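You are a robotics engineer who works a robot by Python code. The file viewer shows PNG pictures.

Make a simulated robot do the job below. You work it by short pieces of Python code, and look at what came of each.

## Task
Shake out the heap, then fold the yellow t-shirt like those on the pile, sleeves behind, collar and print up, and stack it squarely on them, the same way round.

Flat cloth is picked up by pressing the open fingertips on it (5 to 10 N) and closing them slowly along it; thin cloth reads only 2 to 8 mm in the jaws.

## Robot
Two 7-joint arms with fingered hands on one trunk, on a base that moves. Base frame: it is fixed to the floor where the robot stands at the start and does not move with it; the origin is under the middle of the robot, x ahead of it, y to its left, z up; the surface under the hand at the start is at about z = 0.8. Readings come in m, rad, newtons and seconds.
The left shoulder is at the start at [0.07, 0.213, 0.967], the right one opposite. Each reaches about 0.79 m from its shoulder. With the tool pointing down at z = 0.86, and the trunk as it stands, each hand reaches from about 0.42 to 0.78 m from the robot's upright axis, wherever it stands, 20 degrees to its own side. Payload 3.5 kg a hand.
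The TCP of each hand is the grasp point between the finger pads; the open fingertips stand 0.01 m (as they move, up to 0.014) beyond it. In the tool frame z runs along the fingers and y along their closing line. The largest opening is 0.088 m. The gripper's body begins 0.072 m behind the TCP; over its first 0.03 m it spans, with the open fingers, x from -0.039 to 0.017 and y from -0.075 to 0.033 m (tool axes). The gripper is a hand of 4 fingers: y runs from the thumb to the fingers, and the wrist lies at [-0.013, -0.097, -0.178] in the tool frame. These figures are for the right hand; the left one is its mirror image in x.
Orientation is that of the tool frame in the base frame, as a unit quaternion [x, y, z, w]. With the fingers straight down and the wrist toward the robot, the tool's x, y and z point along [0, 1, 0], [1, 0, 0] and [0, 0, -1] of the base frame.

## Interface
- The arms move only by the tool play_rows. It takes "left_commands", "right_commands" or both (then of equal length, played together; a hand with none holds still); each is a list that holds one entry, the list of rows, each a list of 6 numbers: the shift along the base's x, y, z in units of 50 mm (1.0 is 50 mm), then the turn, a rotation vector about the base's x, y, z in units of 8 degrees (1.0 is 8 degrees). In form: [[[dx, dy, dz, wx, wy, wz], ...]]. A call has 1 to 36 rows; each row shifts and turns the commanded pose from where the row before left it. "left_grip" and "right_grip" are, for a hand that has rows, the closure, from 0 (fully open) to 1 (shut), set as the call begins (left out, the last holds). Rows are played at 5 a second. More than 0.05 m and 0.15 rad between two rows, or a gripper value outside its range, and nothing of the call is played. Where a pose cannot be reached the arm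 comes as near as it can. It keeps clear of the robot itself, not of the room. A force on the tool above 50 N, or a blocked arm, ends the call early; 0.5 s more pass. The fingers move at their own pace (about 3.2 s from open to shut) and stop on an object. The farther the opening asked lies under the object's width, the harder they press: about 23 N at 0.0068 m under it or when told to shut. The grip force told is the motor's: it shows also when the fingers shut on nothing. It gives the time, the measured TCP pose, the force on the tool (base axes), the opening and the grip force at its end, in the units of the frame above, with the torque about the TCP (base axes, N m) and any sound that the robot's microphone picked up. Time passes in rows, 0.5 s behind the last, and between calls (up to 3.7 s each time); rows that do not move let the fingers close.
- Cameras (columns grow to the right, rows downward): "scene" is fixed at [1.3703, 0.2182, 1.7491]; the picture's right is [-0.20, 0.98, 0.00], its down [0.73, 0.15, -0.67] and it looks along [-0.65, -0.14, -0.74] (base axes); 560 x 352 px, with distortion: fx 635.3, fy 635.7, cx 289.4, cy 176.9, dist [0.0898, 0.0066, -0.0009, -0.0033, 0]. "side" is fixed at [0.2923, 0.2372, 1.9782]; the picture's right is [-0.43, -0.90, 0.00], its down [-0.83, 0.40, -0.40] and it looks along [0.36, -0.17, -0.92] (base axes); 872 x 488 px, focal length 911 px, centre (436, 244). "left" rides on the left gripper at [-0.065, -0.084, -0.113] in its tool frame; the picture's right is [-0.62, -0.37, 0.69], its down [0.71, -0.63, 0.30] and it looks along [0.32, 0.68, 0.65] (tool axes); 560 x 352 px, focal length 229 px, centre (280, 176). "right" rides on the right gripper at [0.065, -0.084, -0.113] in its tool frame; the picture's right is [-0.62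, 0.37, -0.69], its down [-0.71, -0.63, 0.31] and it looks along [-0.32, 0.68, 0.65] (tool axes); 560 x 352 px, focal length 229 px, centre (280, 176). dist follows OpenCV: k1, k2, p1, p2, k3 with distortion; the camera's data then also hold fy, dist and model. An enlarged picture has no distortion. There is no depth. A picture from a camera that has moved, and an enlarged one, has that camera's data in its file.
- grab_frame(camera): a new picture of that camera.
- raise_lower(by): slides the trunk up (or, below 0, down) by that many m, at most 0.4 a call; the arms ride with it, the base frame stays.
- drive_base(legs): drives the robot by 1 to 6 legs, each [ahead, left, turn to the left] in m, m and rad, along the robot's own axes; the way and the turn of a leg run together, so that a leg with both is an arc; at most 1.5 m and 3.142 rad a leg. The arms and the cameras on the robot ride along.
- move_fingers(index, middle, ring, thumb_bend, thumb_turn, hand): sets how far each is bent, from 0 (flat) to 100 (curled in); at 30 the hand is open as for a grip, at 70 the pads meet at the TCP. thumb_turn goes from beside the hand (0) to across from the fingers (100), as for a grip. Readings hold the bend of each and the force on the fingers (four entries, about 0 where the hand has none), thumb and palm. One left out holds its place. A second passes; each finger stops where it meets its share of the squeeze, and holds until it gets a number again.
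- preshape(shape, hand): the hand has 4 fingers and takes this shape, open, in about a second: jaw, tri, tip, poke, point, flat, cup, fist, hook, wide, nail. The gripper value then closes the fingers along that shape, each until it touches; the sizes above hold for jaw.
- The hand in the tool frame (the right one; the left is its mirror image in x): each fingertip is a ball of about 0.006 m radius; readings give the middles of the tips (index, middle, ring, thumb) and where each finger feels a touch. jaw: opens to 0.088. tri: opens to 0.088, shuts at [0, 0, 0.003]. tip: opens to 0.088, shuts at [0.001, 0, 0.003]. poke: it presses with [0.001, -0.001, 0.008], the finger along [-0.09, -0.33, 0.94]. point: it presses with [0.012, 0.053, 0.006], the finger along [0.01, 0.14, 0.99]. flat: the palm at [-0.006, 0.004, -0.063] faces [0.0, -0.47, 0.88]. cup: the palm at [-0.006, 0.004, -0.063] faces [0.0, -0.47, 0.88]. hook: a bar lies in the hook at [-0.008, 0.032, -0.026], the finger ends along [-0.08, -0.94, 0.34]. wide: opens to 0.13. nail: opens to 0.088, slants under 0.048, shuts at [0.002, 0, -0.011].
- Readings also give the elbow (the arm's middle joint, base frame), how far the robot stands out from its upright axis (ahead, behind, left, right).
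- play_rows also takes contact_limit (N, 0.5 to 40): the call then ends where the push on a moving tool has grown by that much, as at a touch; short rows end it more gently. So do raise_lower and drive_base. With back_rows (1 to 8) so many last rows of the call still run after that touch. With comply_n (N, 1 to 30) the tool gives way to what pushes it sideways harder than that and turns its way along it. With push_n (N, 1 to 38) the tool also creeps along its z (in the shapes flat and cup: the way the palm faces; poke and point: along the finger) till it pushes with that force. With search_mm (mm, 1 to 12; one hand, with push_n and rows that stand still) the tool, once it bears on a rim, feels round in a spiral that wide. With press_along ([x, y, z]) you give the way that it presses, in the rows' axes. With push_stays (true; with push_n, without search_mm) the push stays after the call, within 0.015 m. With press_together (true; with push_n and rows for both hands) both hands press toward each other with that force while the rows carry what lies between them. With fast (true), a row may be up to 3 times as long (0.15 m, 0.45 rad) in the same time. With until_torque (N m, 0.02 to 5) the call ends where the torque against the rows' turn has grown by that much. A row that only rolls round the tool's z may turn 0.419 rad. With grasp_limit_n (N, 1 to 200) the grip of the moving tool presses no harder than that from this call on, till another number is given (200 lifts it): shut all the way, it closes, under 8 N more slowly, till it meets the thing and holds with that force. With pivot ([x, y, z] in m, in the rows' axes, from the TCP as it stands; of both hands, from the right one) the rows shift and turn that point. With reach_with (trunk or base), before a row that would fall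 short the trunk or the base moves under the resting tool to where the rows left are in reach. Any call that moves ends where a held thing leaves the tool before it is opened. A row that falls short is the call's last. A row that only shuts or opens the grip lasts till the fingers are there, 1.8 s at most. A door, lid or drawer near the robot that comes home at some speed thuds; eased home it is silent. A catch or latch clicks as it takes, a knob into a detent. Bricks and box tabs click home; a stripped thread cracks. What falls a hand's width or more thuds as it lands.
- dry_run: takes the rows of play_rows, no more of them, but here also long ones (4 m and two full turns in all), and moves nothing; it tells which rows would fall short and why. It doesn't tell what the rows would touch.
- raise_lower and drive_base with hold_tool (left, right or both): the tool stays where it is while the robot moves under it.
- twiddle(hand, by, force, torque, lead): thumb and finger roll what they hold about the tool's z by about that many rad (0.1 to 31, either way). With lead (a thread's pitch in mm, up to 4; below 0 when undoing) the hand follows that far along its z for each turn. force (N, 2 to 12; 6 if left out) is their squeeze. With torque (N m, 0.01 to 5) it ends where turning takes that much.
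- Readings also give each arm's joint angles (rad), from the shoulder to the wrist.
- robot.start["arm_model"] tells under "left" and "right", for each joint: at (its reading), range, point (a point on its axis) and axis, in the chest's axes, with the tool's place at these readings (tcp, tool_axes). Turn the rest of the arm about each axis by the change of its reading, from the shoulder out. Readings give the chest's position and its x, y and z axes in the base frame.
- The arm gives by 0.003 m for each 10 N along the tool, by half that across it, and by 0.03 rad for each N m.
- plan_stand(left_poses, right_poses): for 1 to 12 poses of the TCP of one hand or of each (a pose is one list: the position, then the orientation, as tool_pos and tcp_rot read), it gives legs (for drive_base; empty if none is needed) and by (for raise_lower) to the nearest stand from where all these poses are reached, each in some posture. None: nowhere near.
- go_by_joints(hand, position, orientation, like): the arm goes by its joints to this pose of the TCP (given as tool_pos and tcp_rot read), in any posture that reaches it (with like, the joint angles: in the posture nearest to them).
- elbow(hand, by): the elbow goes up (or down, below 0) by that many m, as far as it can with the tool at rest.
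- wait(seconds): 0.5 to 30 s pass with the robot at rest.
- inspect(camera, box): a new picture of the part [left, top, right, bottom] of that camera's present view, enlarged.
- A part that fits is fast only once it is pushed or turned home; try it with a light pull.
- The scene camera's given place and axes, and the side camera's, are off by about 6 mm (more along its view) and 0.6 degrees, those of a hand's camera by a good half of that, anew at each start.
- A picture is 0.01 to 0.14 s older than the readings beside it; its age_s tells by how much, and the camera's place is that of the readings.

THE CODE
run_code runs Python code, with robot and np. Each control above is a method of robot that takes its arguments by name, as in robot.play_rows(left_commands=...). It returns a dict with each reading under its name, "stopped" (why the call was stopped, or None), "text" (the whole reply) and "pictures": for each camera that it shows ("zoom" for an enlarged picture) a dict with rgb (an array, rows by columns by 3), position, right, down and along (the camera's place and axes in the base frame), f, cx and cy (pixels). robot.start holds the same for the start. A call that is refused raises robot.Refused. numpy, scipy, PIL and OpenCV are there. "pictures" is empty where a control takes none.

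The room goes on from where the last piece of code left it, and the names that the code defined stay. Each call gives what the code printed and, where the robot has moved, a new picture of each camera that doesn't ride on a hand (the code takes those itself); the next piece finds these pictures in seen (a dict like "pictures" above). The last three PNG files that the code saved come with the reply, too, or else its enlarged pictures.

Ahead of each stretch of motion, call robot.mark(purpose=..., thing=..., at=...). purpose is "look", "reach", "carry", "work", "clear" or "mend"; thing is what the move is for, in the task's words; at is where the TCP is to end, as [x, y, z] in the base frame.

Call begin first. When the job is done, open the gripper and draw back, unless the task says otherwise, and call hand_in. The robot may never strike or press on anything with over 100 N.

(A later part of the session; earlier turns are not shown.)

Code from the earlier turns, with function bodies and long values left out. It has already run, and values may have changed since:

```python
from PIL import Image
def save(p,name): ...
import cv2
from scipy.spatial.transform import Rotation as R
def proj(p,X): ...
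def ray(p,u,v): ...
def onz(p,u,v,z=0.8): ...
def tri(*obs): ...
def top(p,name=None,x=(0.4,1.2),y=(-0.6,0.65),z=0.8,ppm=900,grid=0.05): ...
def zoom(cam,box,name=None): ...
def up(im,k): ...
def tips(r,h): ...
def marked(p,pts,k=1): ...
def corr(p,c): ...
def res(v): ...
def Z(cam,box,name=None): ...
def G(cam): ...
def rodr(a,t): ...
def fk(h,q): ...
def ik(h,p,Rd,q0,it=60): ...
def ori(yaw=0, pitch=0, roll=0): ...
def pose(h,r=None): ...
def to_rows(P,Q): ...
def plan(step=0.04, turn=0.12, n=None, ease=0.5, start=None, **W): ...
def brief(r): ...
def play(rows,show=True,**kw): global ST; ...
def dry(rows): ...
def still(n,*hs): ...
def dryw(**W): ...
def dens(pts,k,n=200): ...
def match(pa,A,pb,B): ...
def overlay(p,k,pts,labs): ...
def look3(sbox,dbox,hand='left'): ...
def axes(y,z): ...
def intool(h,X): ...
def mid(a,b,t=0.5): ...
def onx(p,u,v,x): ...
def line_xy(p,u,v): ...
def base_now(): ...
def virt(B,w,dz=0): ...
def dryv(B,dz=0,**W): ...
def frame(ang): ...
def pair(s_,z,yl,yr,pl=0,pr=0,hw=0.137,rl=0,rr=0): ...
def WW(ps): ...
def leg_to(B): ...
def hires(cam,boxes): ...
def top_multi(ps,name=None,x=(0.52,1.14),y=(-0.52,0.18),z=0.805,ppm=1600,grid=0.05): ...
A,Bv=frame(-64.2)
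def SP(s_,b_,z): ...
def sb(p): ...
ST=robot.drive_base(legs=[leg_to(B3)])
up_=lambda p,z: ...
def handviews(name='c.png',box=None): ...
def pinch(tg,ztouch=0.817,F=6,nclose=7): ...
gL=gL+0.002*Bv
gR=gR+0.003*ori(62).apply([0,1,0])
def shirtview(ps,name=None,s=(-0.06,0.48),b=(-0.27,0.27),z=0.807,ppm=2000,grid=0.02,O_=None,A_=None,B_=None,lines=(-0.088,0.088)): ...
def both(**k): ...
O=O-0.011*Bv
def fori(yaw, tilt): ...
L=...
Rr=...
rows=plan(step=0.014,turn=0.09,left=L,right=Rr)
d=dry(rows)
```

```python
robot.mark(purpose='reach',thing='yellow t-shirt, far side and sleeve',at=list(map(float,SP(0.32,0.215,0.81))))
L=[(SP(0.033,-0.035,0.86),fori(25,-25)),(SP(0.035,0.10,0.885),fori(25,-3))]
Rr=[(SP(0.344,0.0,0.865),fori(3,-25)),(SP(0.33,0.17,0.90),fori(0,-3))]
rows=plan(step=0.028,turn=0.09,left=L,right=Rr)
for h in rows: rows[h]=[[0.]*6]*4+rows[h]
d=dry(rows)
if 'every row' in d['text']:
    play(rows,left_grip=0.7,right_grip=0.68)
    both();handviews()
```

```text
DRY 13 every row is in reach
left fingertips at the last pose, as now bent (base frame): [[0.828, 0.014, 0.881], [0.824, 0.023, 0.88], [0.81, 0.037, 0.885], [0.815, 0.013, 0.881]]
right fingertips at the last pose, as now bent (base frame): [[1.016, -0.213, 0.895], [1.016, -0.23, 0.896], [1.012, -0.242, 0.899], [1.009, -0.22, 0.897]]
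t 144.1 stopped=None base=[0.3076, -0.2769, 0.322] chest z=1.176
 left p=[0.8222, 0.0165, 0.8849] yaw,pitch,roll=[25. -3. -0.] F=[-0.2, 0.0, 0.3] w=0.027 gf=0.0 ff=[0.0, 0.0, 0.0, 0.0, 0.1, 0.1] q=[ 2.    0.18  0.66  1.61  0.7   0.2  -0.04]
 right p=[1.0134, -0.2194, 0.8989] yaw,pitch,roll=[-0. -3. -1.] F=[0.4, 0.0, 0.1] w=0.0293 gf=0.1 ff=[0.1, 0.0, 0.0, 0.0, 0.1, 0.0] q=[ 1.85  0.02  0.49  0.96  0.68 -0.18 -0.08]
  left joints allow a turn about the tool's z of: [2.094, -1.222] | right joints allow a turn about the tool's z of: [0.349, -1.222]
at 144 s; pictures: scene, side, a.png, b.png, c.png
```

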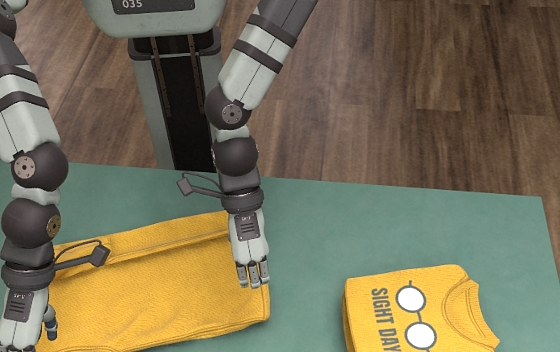

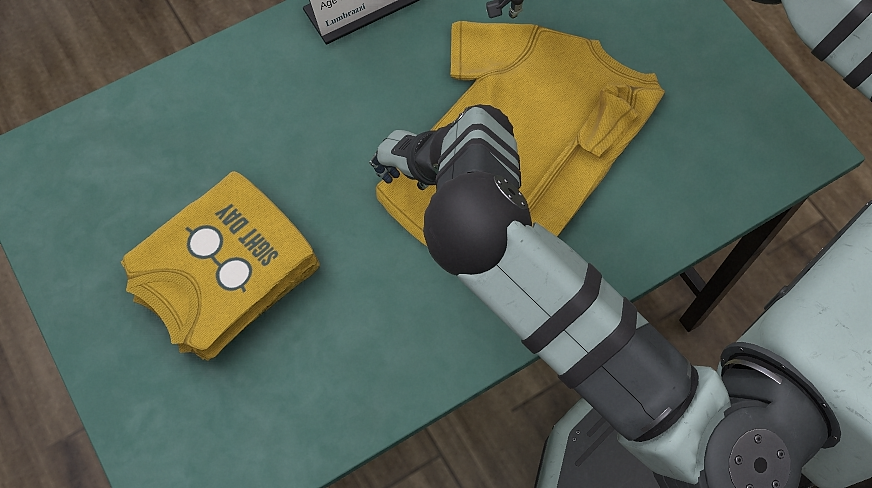

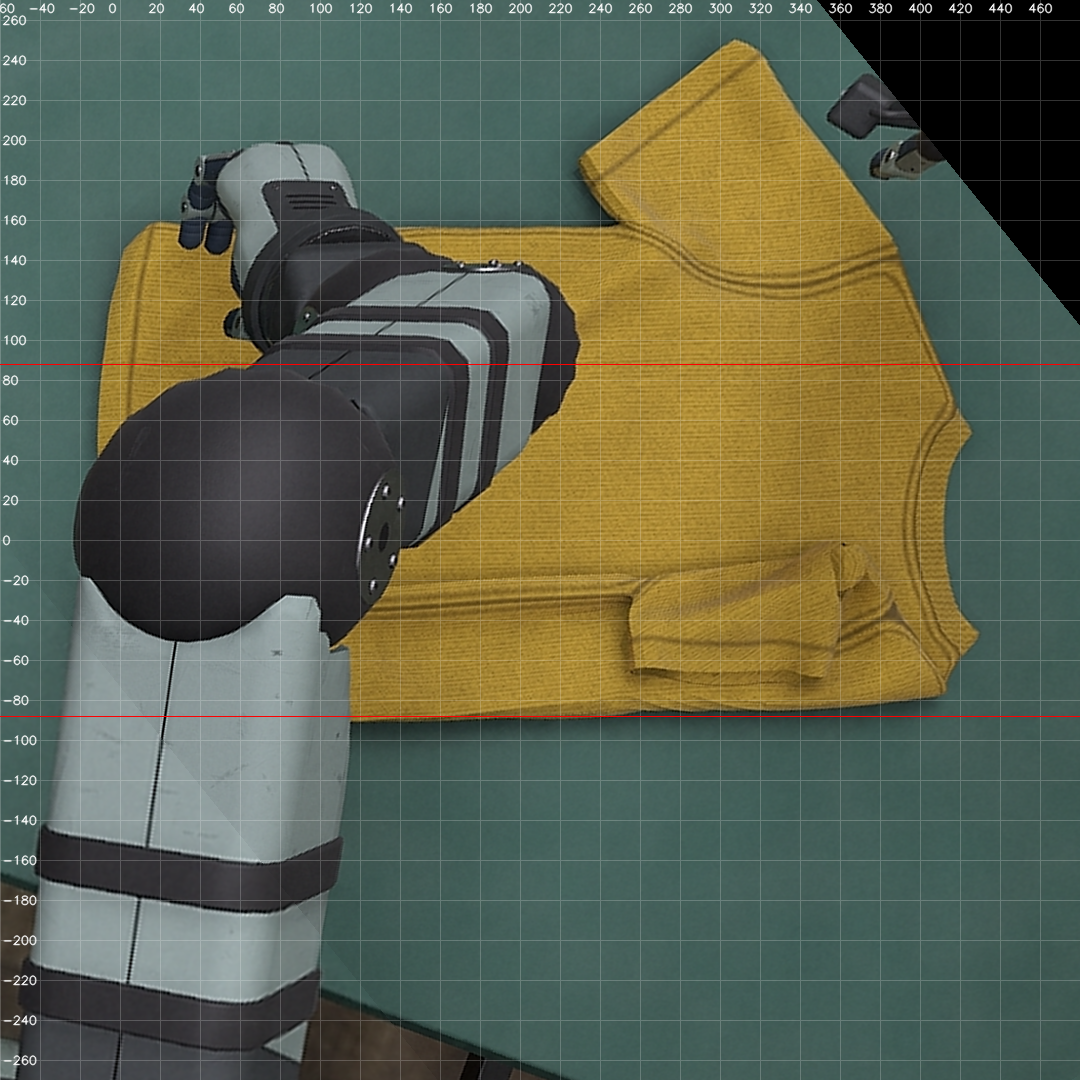

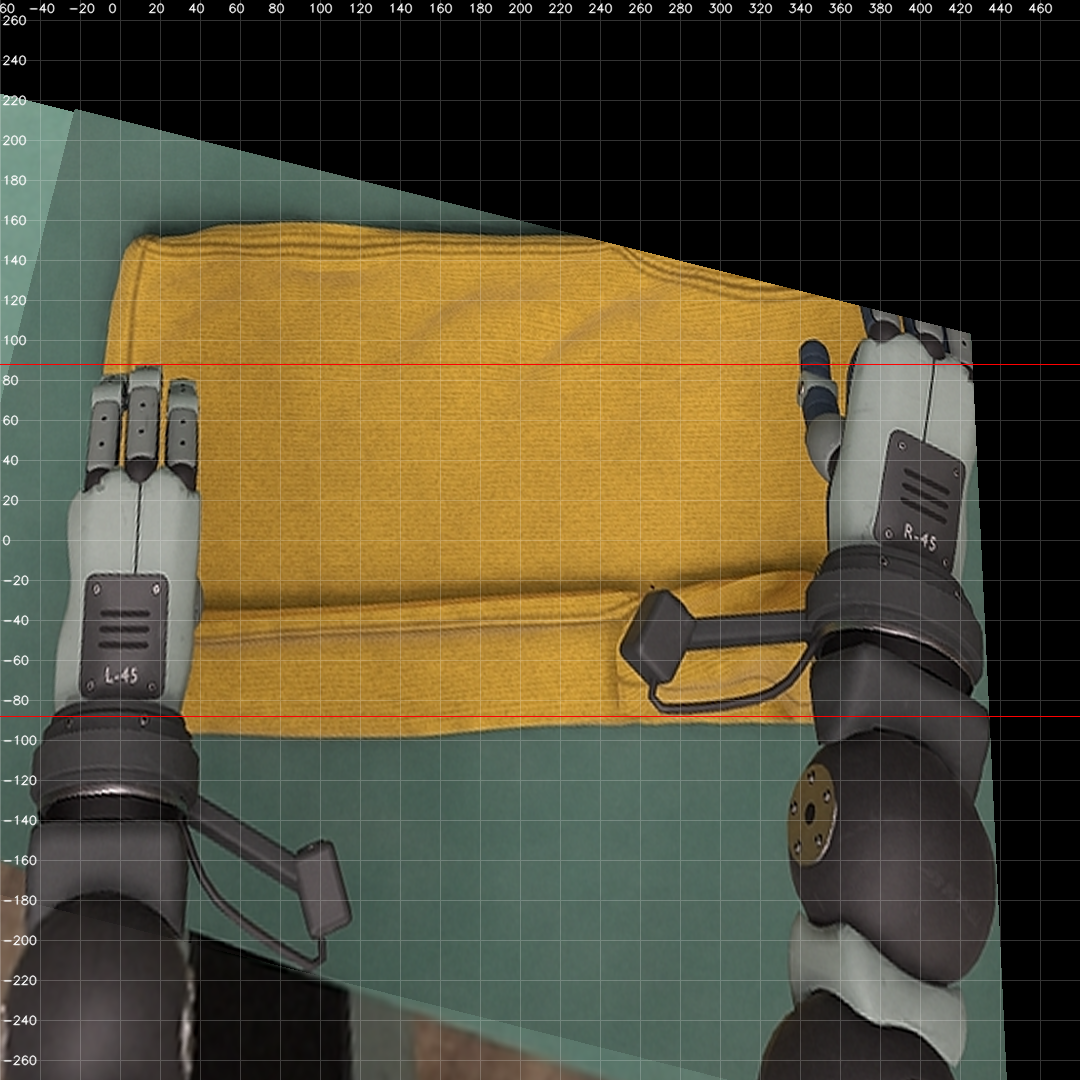

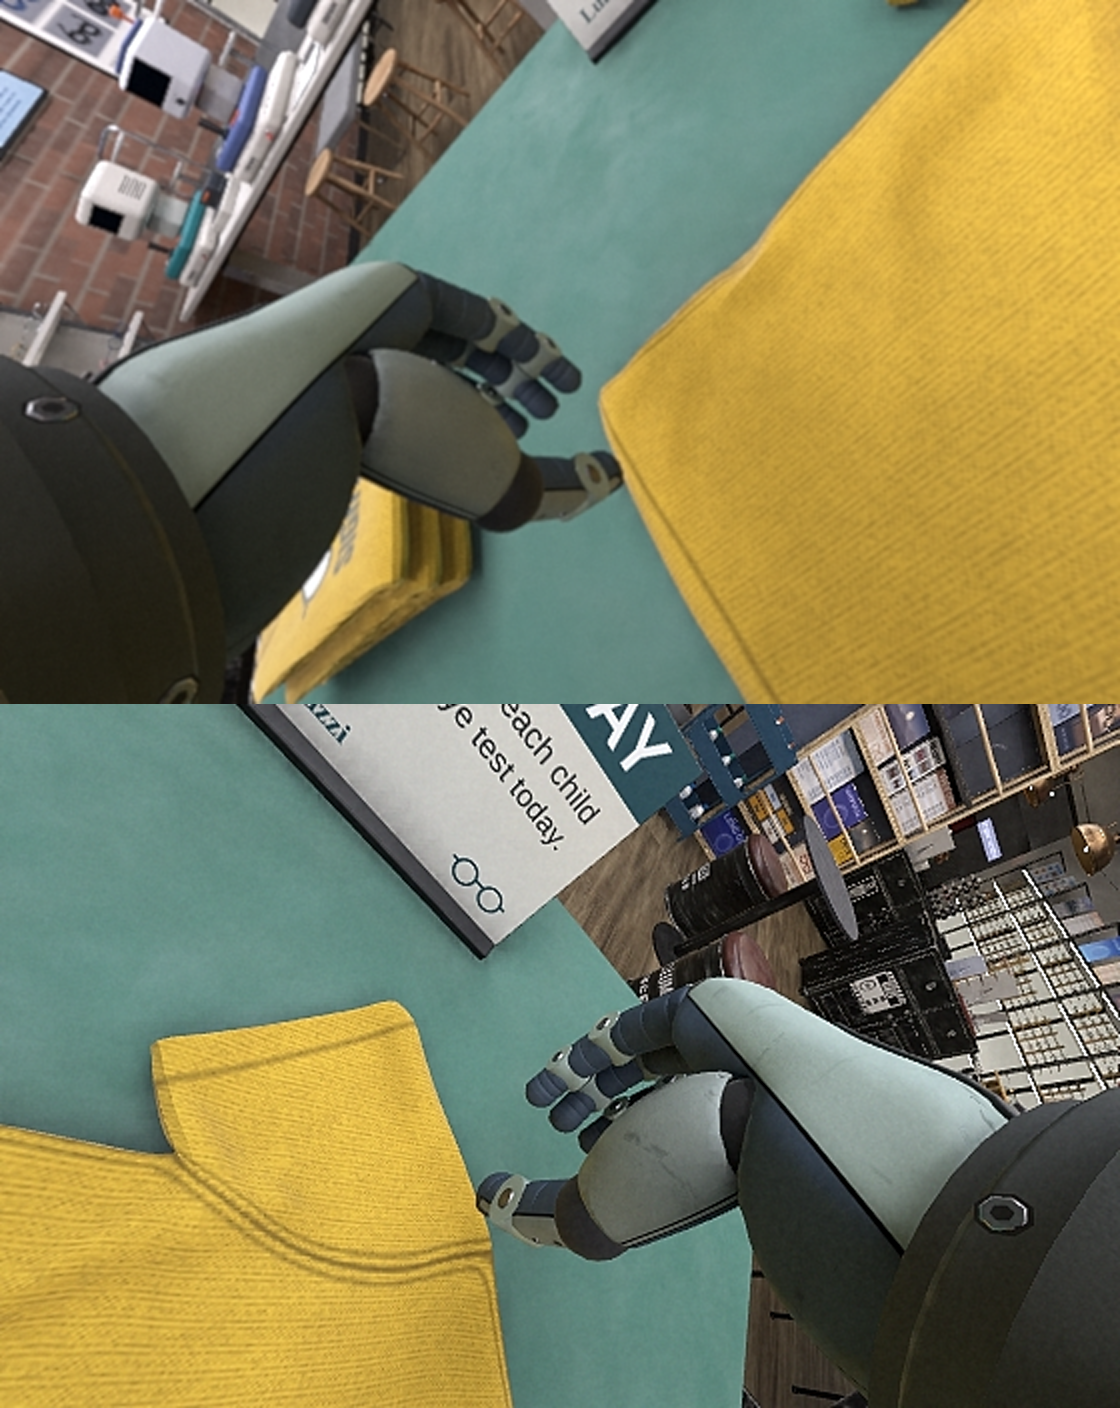

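```python
b=Z('side',[550,55,690,175]);Image.fromarray(up(b['rgb'],1.5)).save('a.png')
a=Z('scene',[20,215,160,305]);Image.fromarray(up(a['rgb'],2)).save('b.png')
```

```text
at 144 s; pictures: a.png, b.png
```

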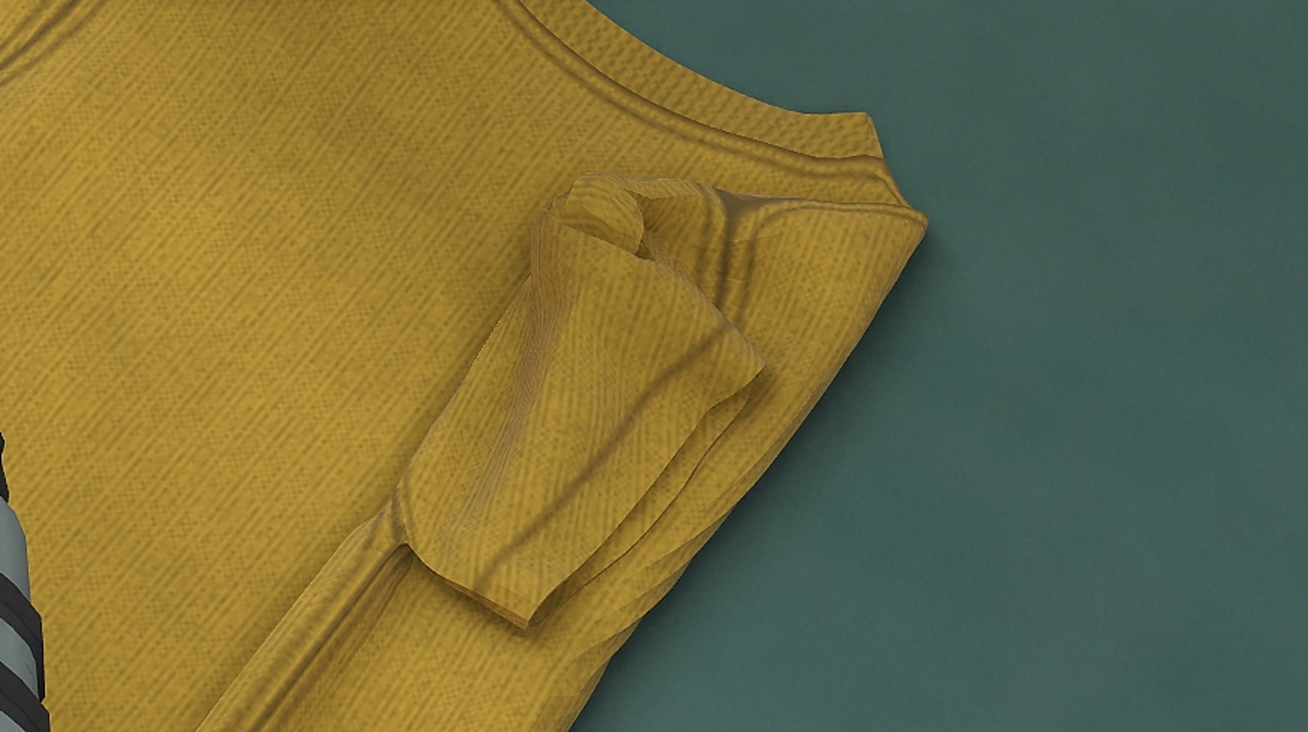

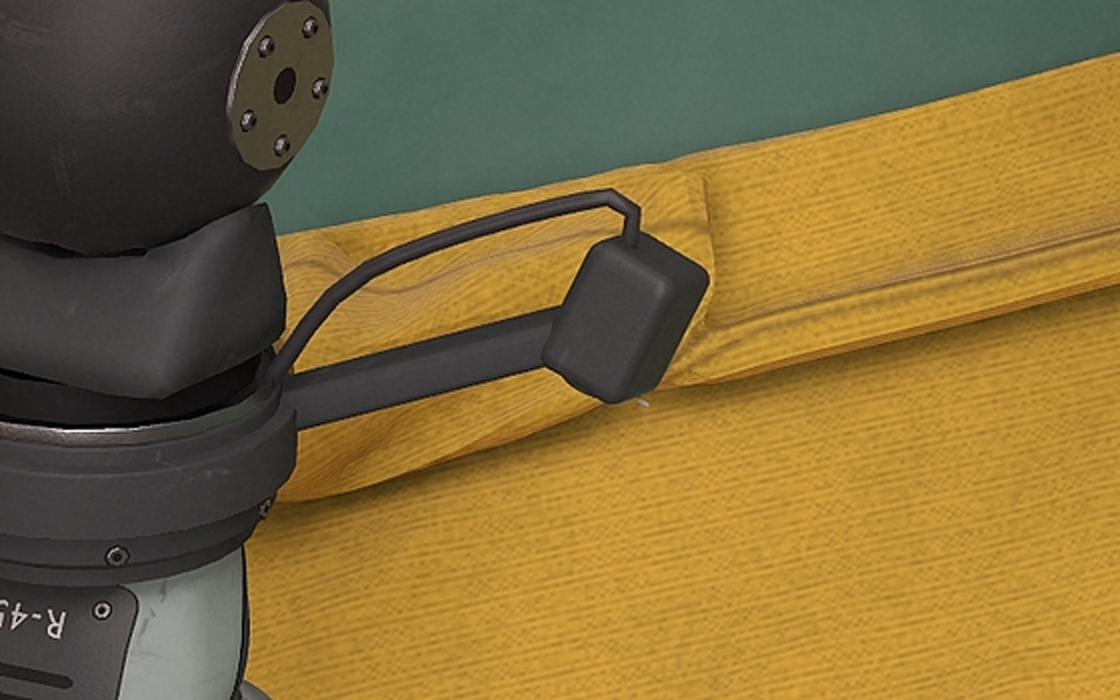

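```python
def T2(nm,*o):
    X,e=tri(*o);print(nm,np.round(X,4),'sb',sb(X),e);return X
T2('cuff low',(b,528/1.5,628/1.5),(a,703/2,172/2))
T2('armpit',(b,405/1.5,545/1.5),(a,712/2,330/2))
T2('cuff top',(b,764/1.5,368/1.5),(a,300/2,232/2))
bb=Z('side',[540,20,680,130]);aa=Z('scene',[0,255,100,352])
sd_=Z('side',[360,160,460,230]);sc_=Z('scene',[230,290,300,340])
Image.fromarray(up(sd_['rgb'],1.2)).save('a.png');Image.fromarray(up(sc_['rgb'],2)).save('b.png')
```

```text
cuff low [ 0.7605 -0.2461  0.8265] sb [ 0.245 -0.069] [array([ 0.7, -0.6]), array([0.6, 0.4])]
armpit [ 0.7959 -0.2327  0.8178] sb [ 0.249 -0.032] [array([-2.7,  1.9]), array([-2.5, -0.7])]
cuff top [ 0.7966 -0.3296  0.8294] sb [ 0.336 -0.073] [array([-2.2,  1.6]), array([-2.1, -0.6])]
at 144 s; pictures: a.png, b.png
```

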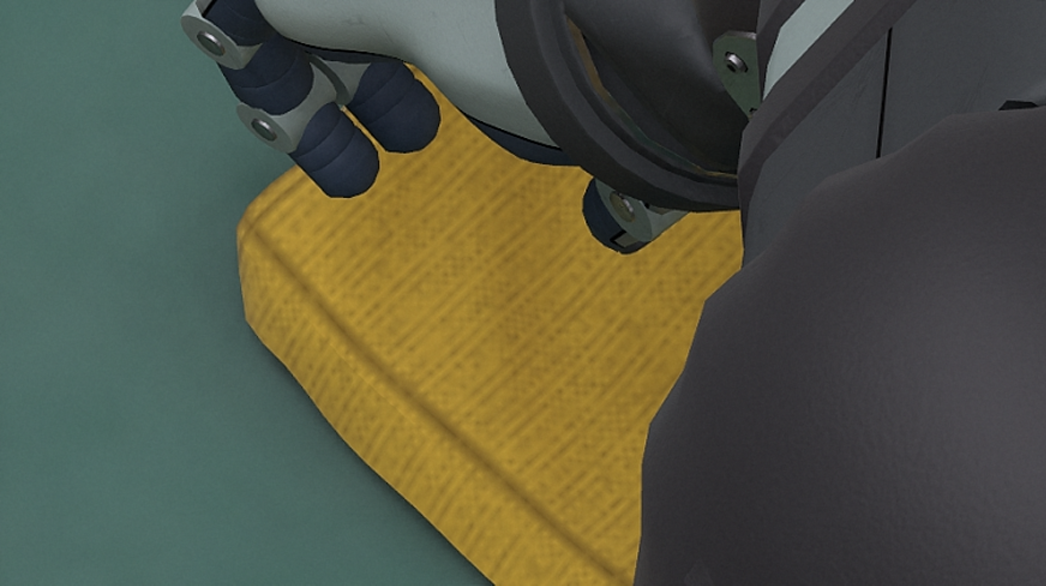

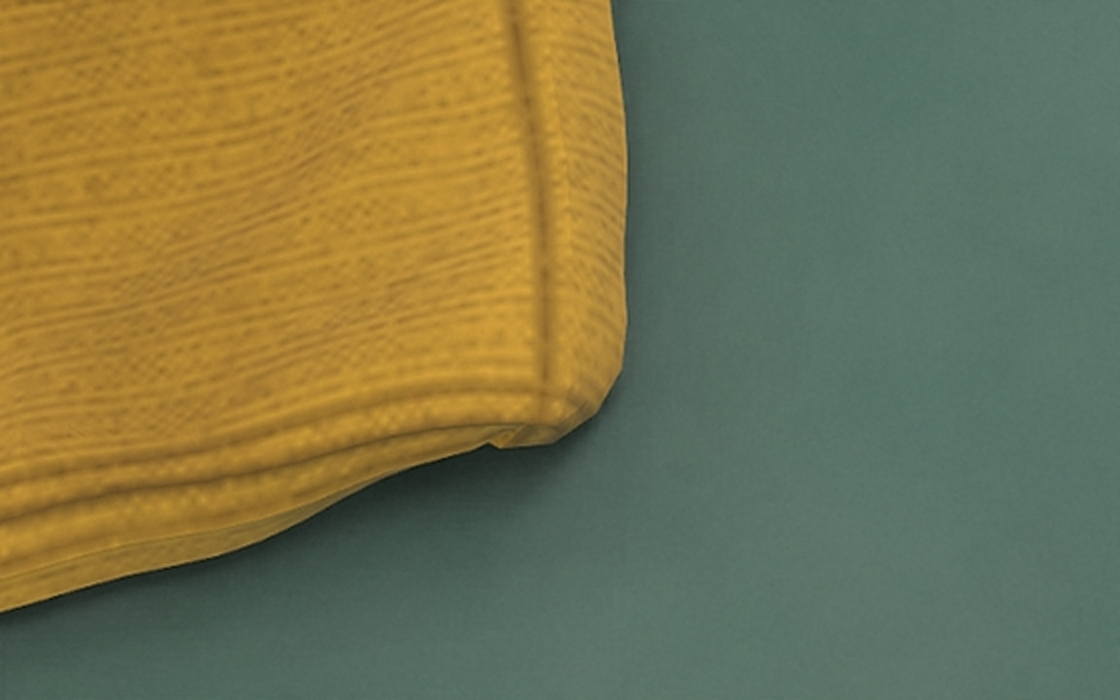

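```python
robot.mark(purpose='mend',thing='yellow t-shirt, near sleeve',at=list(map(float,SP(0.305,-0.056,0.835))))
q35=fori(25.8,35)
Rr=[(SP(0.305,-0.075,0.885),fori(22,28)),(SP(0.305,-0.092,0.846),q35),(SP(0.305,-0.084,0.836),q35)]
rows=plan(step=0.028,turn=0.09,right=Rr);d=dry(rows)
if 'every row' in d['text']:
    play(rows,right_grip=0.66)
    print([ (sb(t),round(t[2],3)) for t in tips(ST,'right')])
    p=zoom('right',[150,110,400,290]);Image.fromarray(up(p['rgb'],2)).save('a.png')
    b=Z('side',[570,60,710,180]);Image.fromarray(marked(b,tips(ST,'right'),1.5)).save('b.png')
```

```text
DRY 13 every row is in reach
right fingertips at the last pose, as now bent (base frame): [[0.788, -0.294, 0.845], [0.793, -0.306, 0.846], [0.798, -0.32, 0.847], [0.759, -0.313, 0.823]]
t 147.1 stopped=None base=[0.3077, -0.2769, 0.322] chest z=1.176
 left p=[0.8222, 0.0165, 0.8847] yaw,pitch,roll=[25. -3. -0.] F=[0.1, 0.0, 0.3] w=0.027 gf=0.0 ff=[0.0, 0.0, 0.0, 0.1, 0.1, 0.0] q=[ 2.    0.18  0.66  1.61  0.69  0.2  -0.04]
 right p=[0.7725, -0.306, 0.8365] yaw,pitch,roll=[26. 35.  0.] F=[0.1, -0.1, 0.1] w=0.0293 gf=0.2 ff=[0.0, 0.0, 0.0, 0.0, 0.0, 0.1] q=[ 1.73 -0.01  0.1   2.25  0.36  1.78  0.23]
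  right joints allow a turn about the tool's z of: [1.396, -0.873]
[(array([ 0.299, -0.065]), np.float64(0.845)), (array([ 0.313, -0.064]), np.float64(0.846)), (array([ 0.327, -0.066]), np.float64(0.848)), (array([ 0.305, -0.101]), np.float64(0.823))]
at 147 s; pictures: scene, side, a.png, b.png
```

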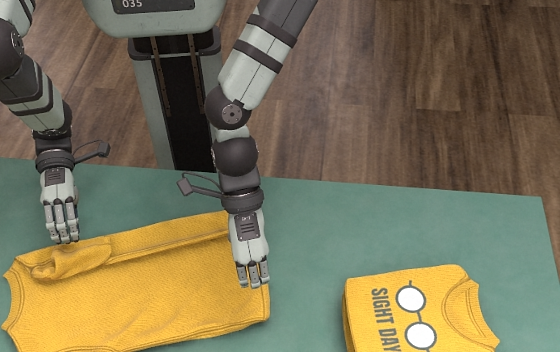

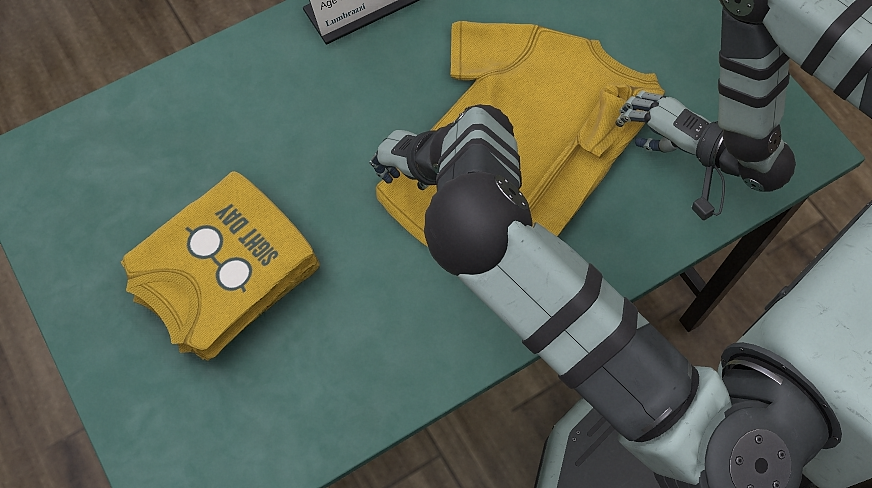

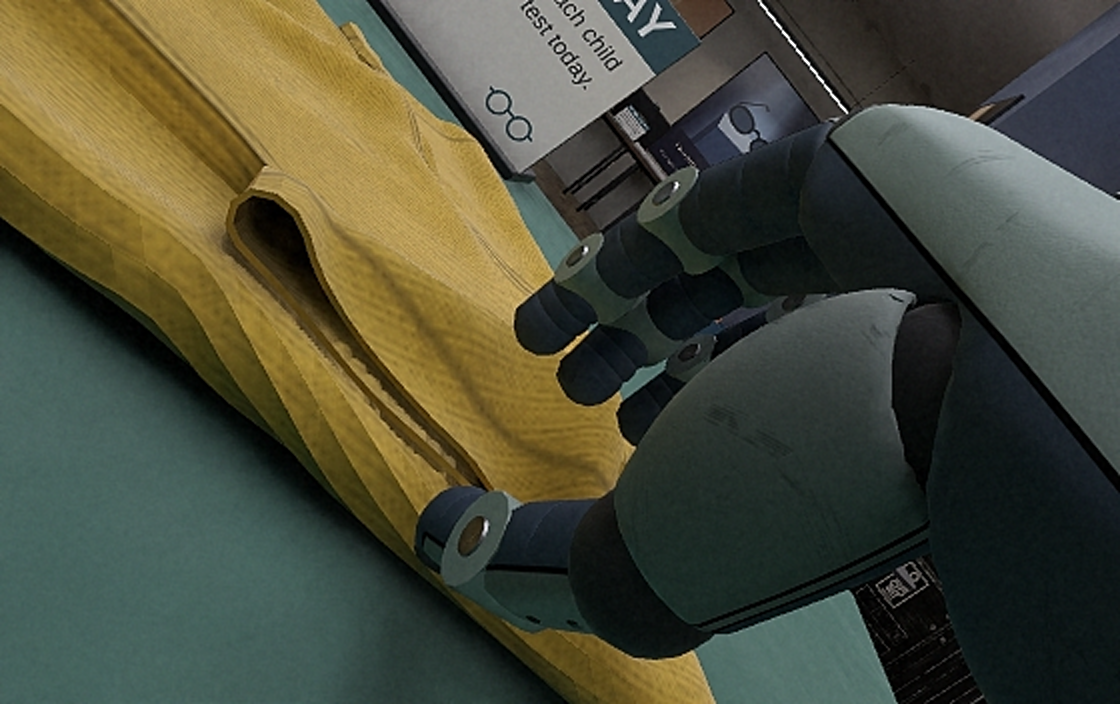

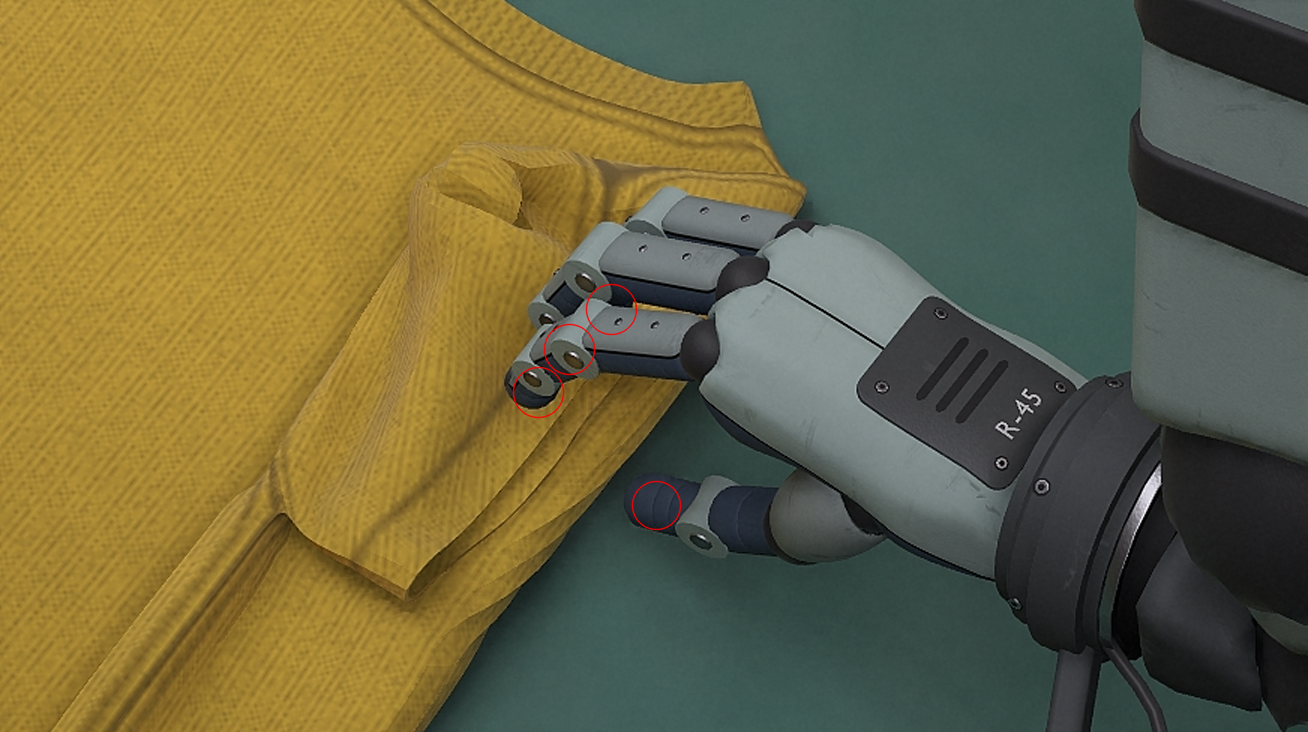

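```python
q0=fori(25.8,3)
rows=plan(step=0.012,turn=0.1,right=[(SP(0.305,-0.066,0.838),fori(25.8,12)),(SP(0.305,-0.062,0.8255),q0)])
play(rows,show=False)
print(ST['right_force'],ST['right_tool_pos'])
play(still(6,'right'),right_grip=1.0)
p=zoom('right',[150,110,400,290]);Image.fromarray(up(p['rgb'],2)).save('a.png')
b=Z('side',[570,60,710,180]);Image.fromarray(marked(b,tips(ST,'right'),1.5)).save('b.png')
```

```text
[-0.2, -0.1, 0.0] [0.7934, -0.2973, 0.8255]
t 153.3 stopped=None base=[0.3076, -0.2769, 0.322] chest z=1.176
 left p=[0.8221, 0.0166, 0.8849] yaw,pitch,roll=[25. -3. -0.] F=[-0.2, 0.3, 0.3] w=0.027 gf=0.1 ff=[0.1, 0.1, 0.0, 0.0, 0.0, 0.0] q=[ 1.99  0.19  0.68  1.61  0.71  0.21 -0.06]
 right p=[0.7935, -0.2972, 0.8255] yaw,pitch,roll=[26.  3. -0.] F=[0.1, -0.1, 0.1] w=0.0 gf=22.7 ff=[0.0, 0.0, 0.1, 0.0, 0.1, 0.1] q=[ 2.07 -0.2  -0.11  2.16 -0.21  0.8  -0.03]
  right joints allow a turn about the tool's z of: [4.014, -3.316]
at 153 s; pictures: scene, side, a.png, b.png
```

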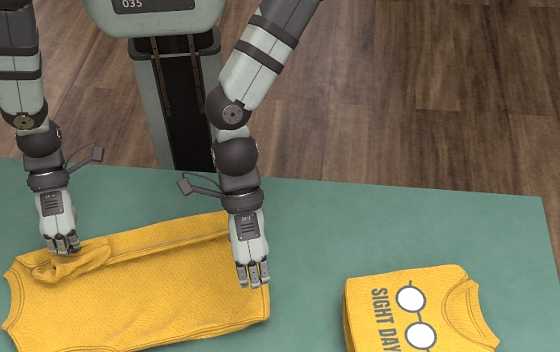

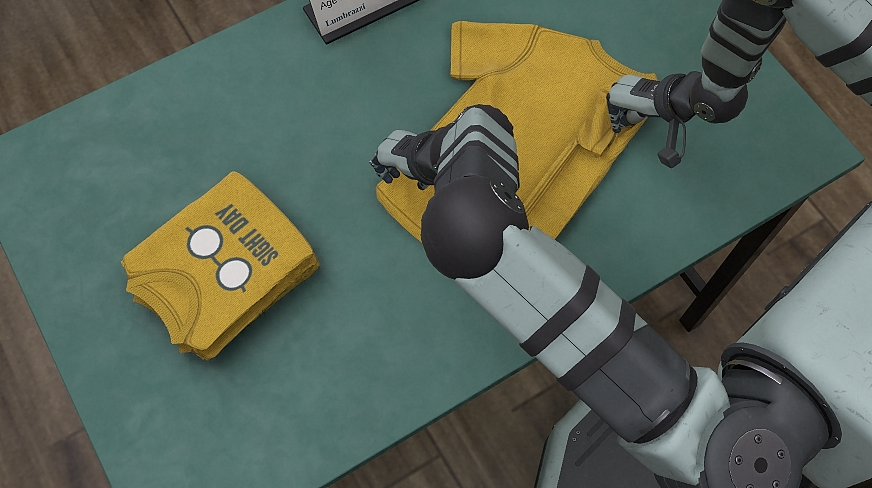

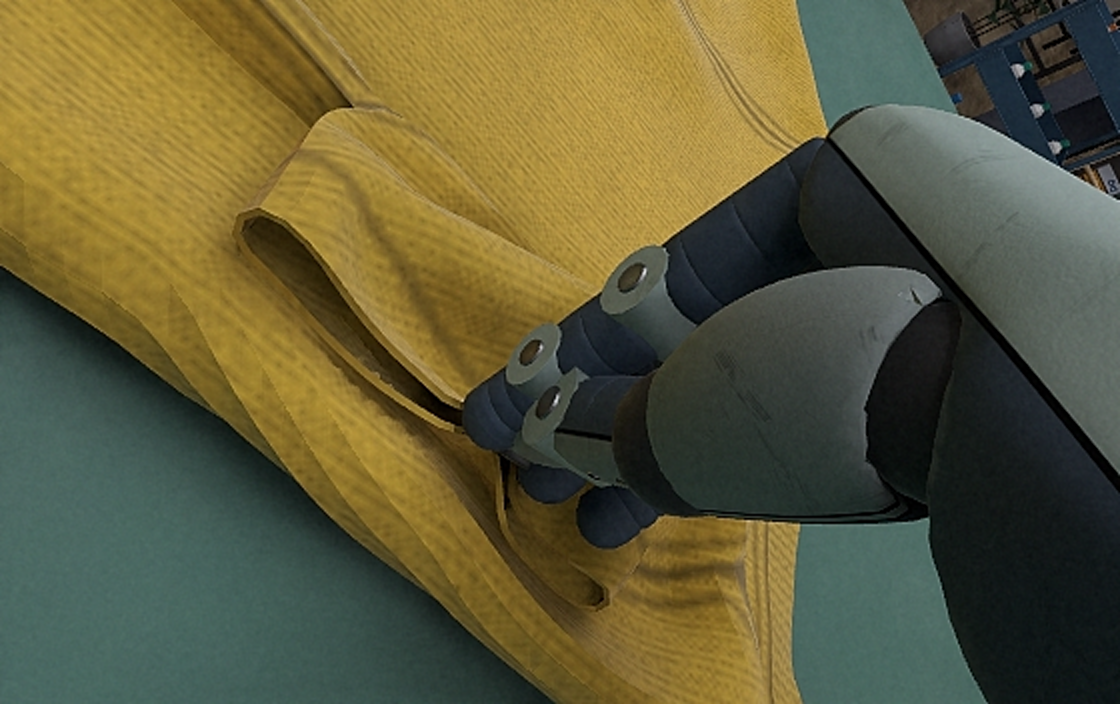

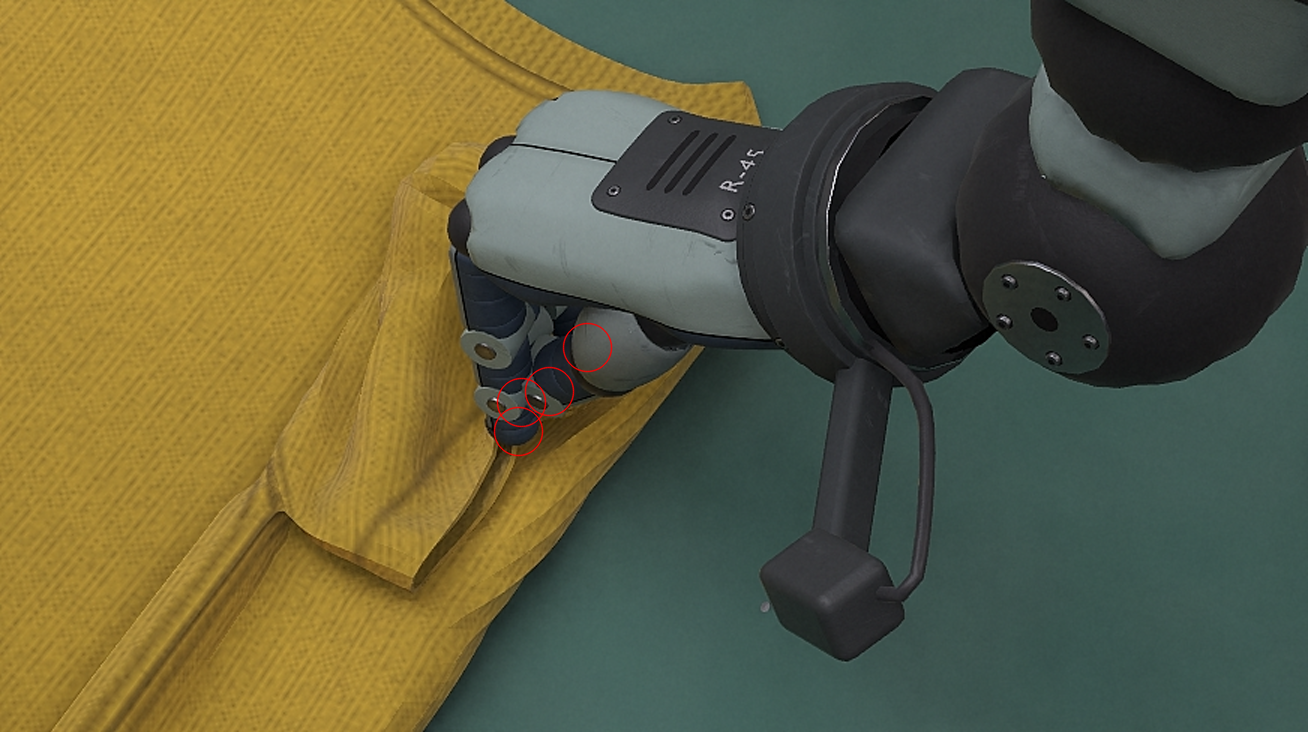

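```python
robot.mark(purpose='mend',thing='yellow t-shirt, near sleeve',at=list(map(float,SP(0.30,0.044,0.83))))
rows=plan(step=0.013,turn=0.09,right=[(SP(0.304,-0.035,0.85),fori(25.8,-5)),(SP(0.302,0.008,0.856),fori(25.8,-18)),(SP(0.30,0.044,0.834),fori(25.8,-30))])
d=dry(rows);play(rows)
p=zoom('right',[100,80,400,330]);Image.fromarray(up(p['rgb'],2)).save('a.png')
b=Z('side',[520,30,700,180]);Image.fromarray(marked(b,tips(ST,'right'),1.5)).save('b.png')
```

```text
DRY 11 every row is in reach
right fingertips at the last pose, as now bent (base frame): [[0.882, -0.243, 0.833], [0.888, -0.256, 0.831], [0.895, -0.268, 0.835], [0.888, -0.248, 0.831]]
t 155.9 stopped=None base=[0.3076, -0.2769, 0.322] chest z=1.177
 left p=[0.8224, 0.0166, 0.8847] yaw,pitch,roll=[25. -3. -0.] F=[0.0, 0.1, 0.3] w=0.027 gf=0.0 ff=[0.0, 0.0, 0.0, 0.0, 0.1, 0.1] q=[ 1.99  0.19  0.68  1.61  0.71  0.21 -0.06]
 right p=[0.8866, -0.2464, 0.8332] yaw,pitch,roll=[ 26. -30.   0.] F=[0.2, -0.1, -0.2] w=0.0 gf=3.1 ff=[0.1, 0.1, 0.0, 0.0, 0.0, 0.0] q=[ 1.92 -0.13 -0.05  1.25 -0.11 -0.55  0.05]
  right joints allow a turn about the tool's z of: [1.047, -1.047]
at 156 s; pictures: scene, side, a.png, b.png
```

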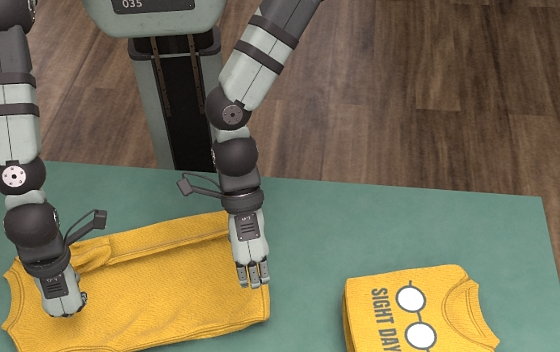

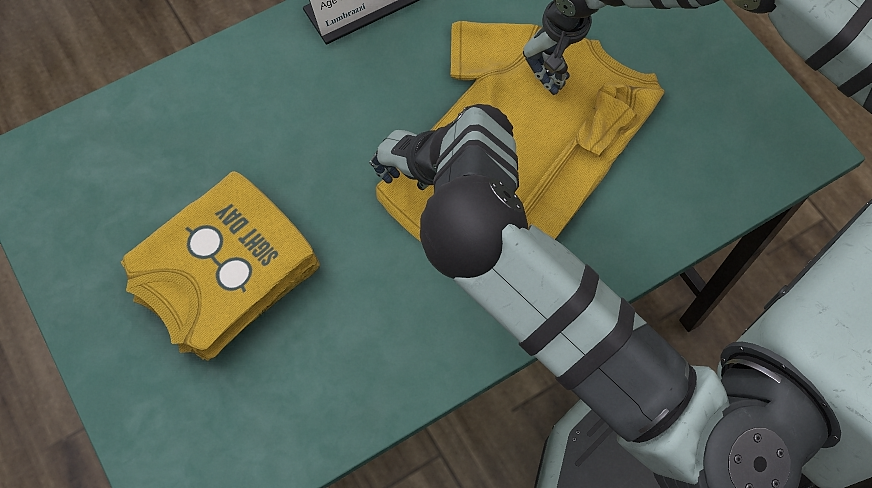

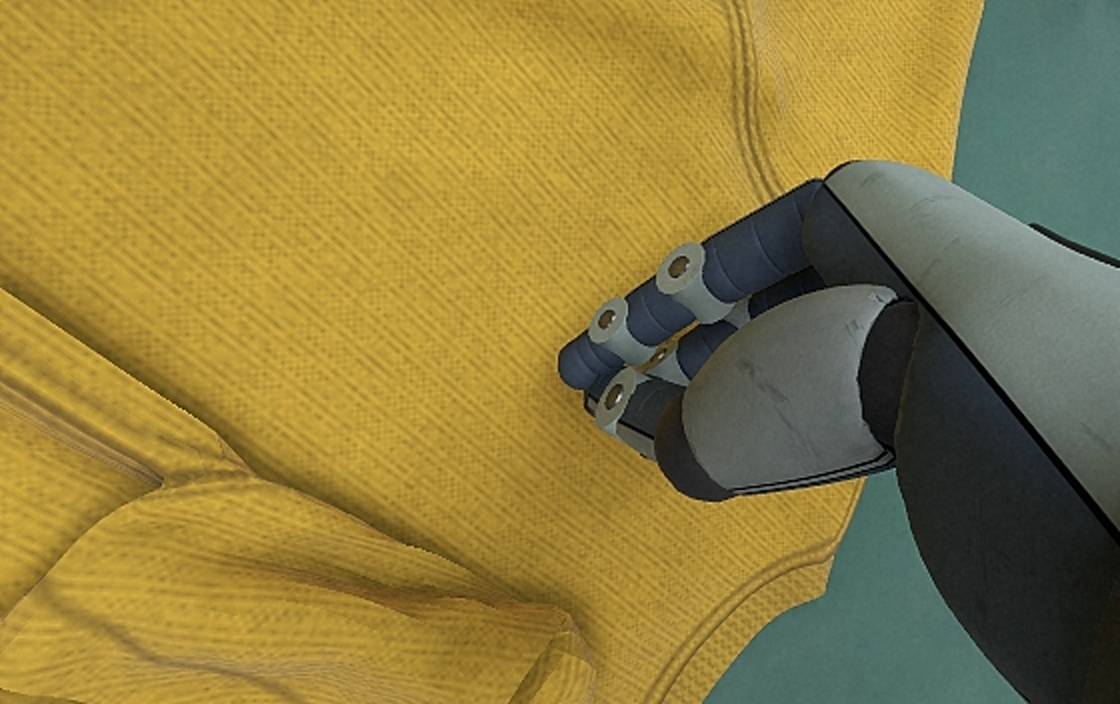

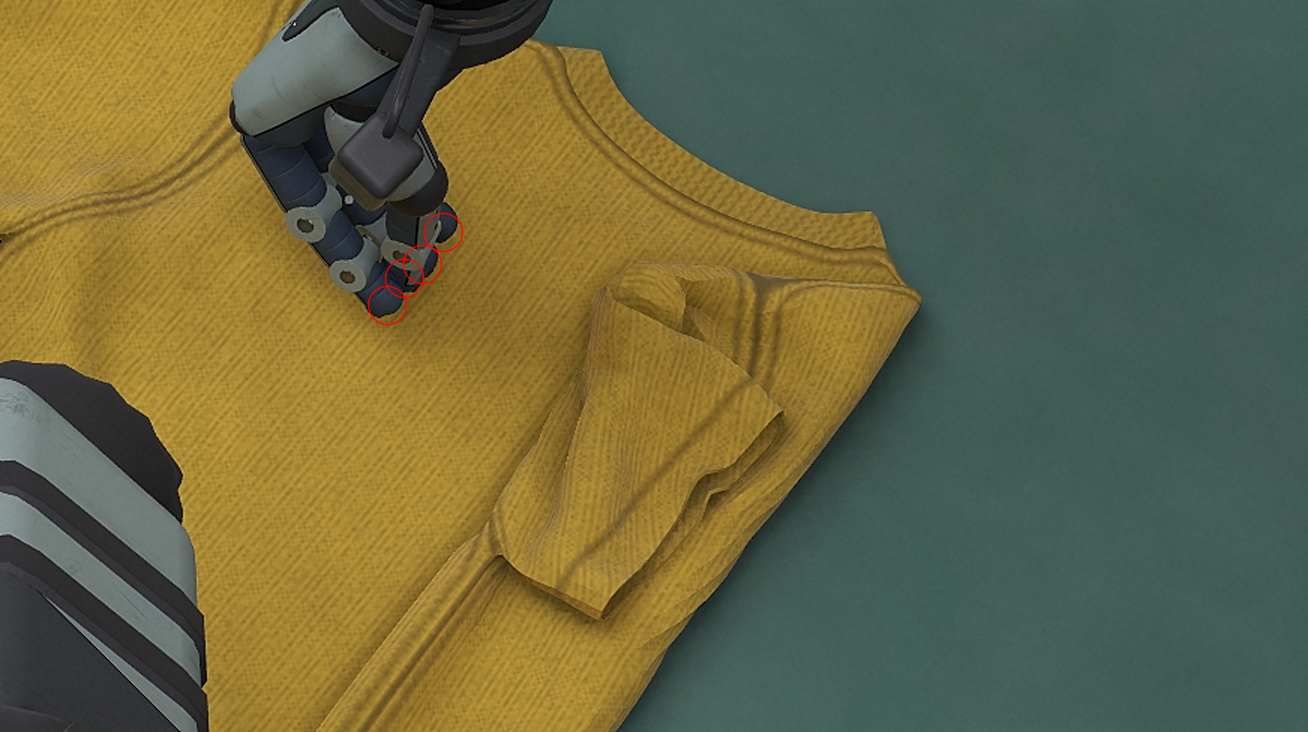

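```python
robot.mark(purpose='mend',thing='yellow t-shirt, near sleeve',at=list(map(float,SP(0.305,-0.047,0.819))))
q0=fori(25.8,0)
rows=plan(step=0.016,turn=0.1,right=[(SP(0.303,-0.02,0.858),fori(25.8,-8)),(SP(0.305,-0.048,0.842),q0)])
play(rows,right_grip=0.70,show=False)
play(plan(step=0.008,ease=0,right=[(SP(0.305,-0.048,0.8175),q0)]),contact_limit=2.5)
print([ (sb(t),round(t[2],3)) for t in tips(ST,'right')])
p=zoom('right',[150,110,400,290]);Image.fromarray(up(p['rgb'],2)).save('a.png')
```

```text
t 159.4 stopped=None base=[0.3076, -0.2769, 0.322] chest z=1.177
 left p=[0.8222, 0.0166, 0.8849] yaw,pitch,roll=[25. -3. -0.] F=[-0.1, 0.4, 0.0] w=0.027 gf=0.0 ff=[0.0, 0.1, 0.0, 0.1, 0.0, 0.1] q=[ 1.99  0.19  0.68  1.61  0.71  0.21 -0.06]
 right p=[0.8062, -0.2907, 0.8178] yaw,pitch,roll=[25.  0. -0.] F=[-0.2, 0.1, 0.9] w=0.027 gf=0.0 ff=[0.0, 0.0, 0.0, 0.0, 0.1, 0.0] q=[ 2.06 -0.13 -0.05  2.08 -0.13  0.66 -0.04]
  right joints allow a turn about the tool's z of: [4.189, -3.491]
[(array([ 0.3  , -0.028]), np.float64(0.815)), (array([ 0.316, -0.028]), np.float64(0.814)), (array([ 0.328, -0.027]), np.float64(0.818)), (array([ 0.304, -0.068]), np.float64(0.815))]
at 159 s; pictures: scene, side, a.png
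```

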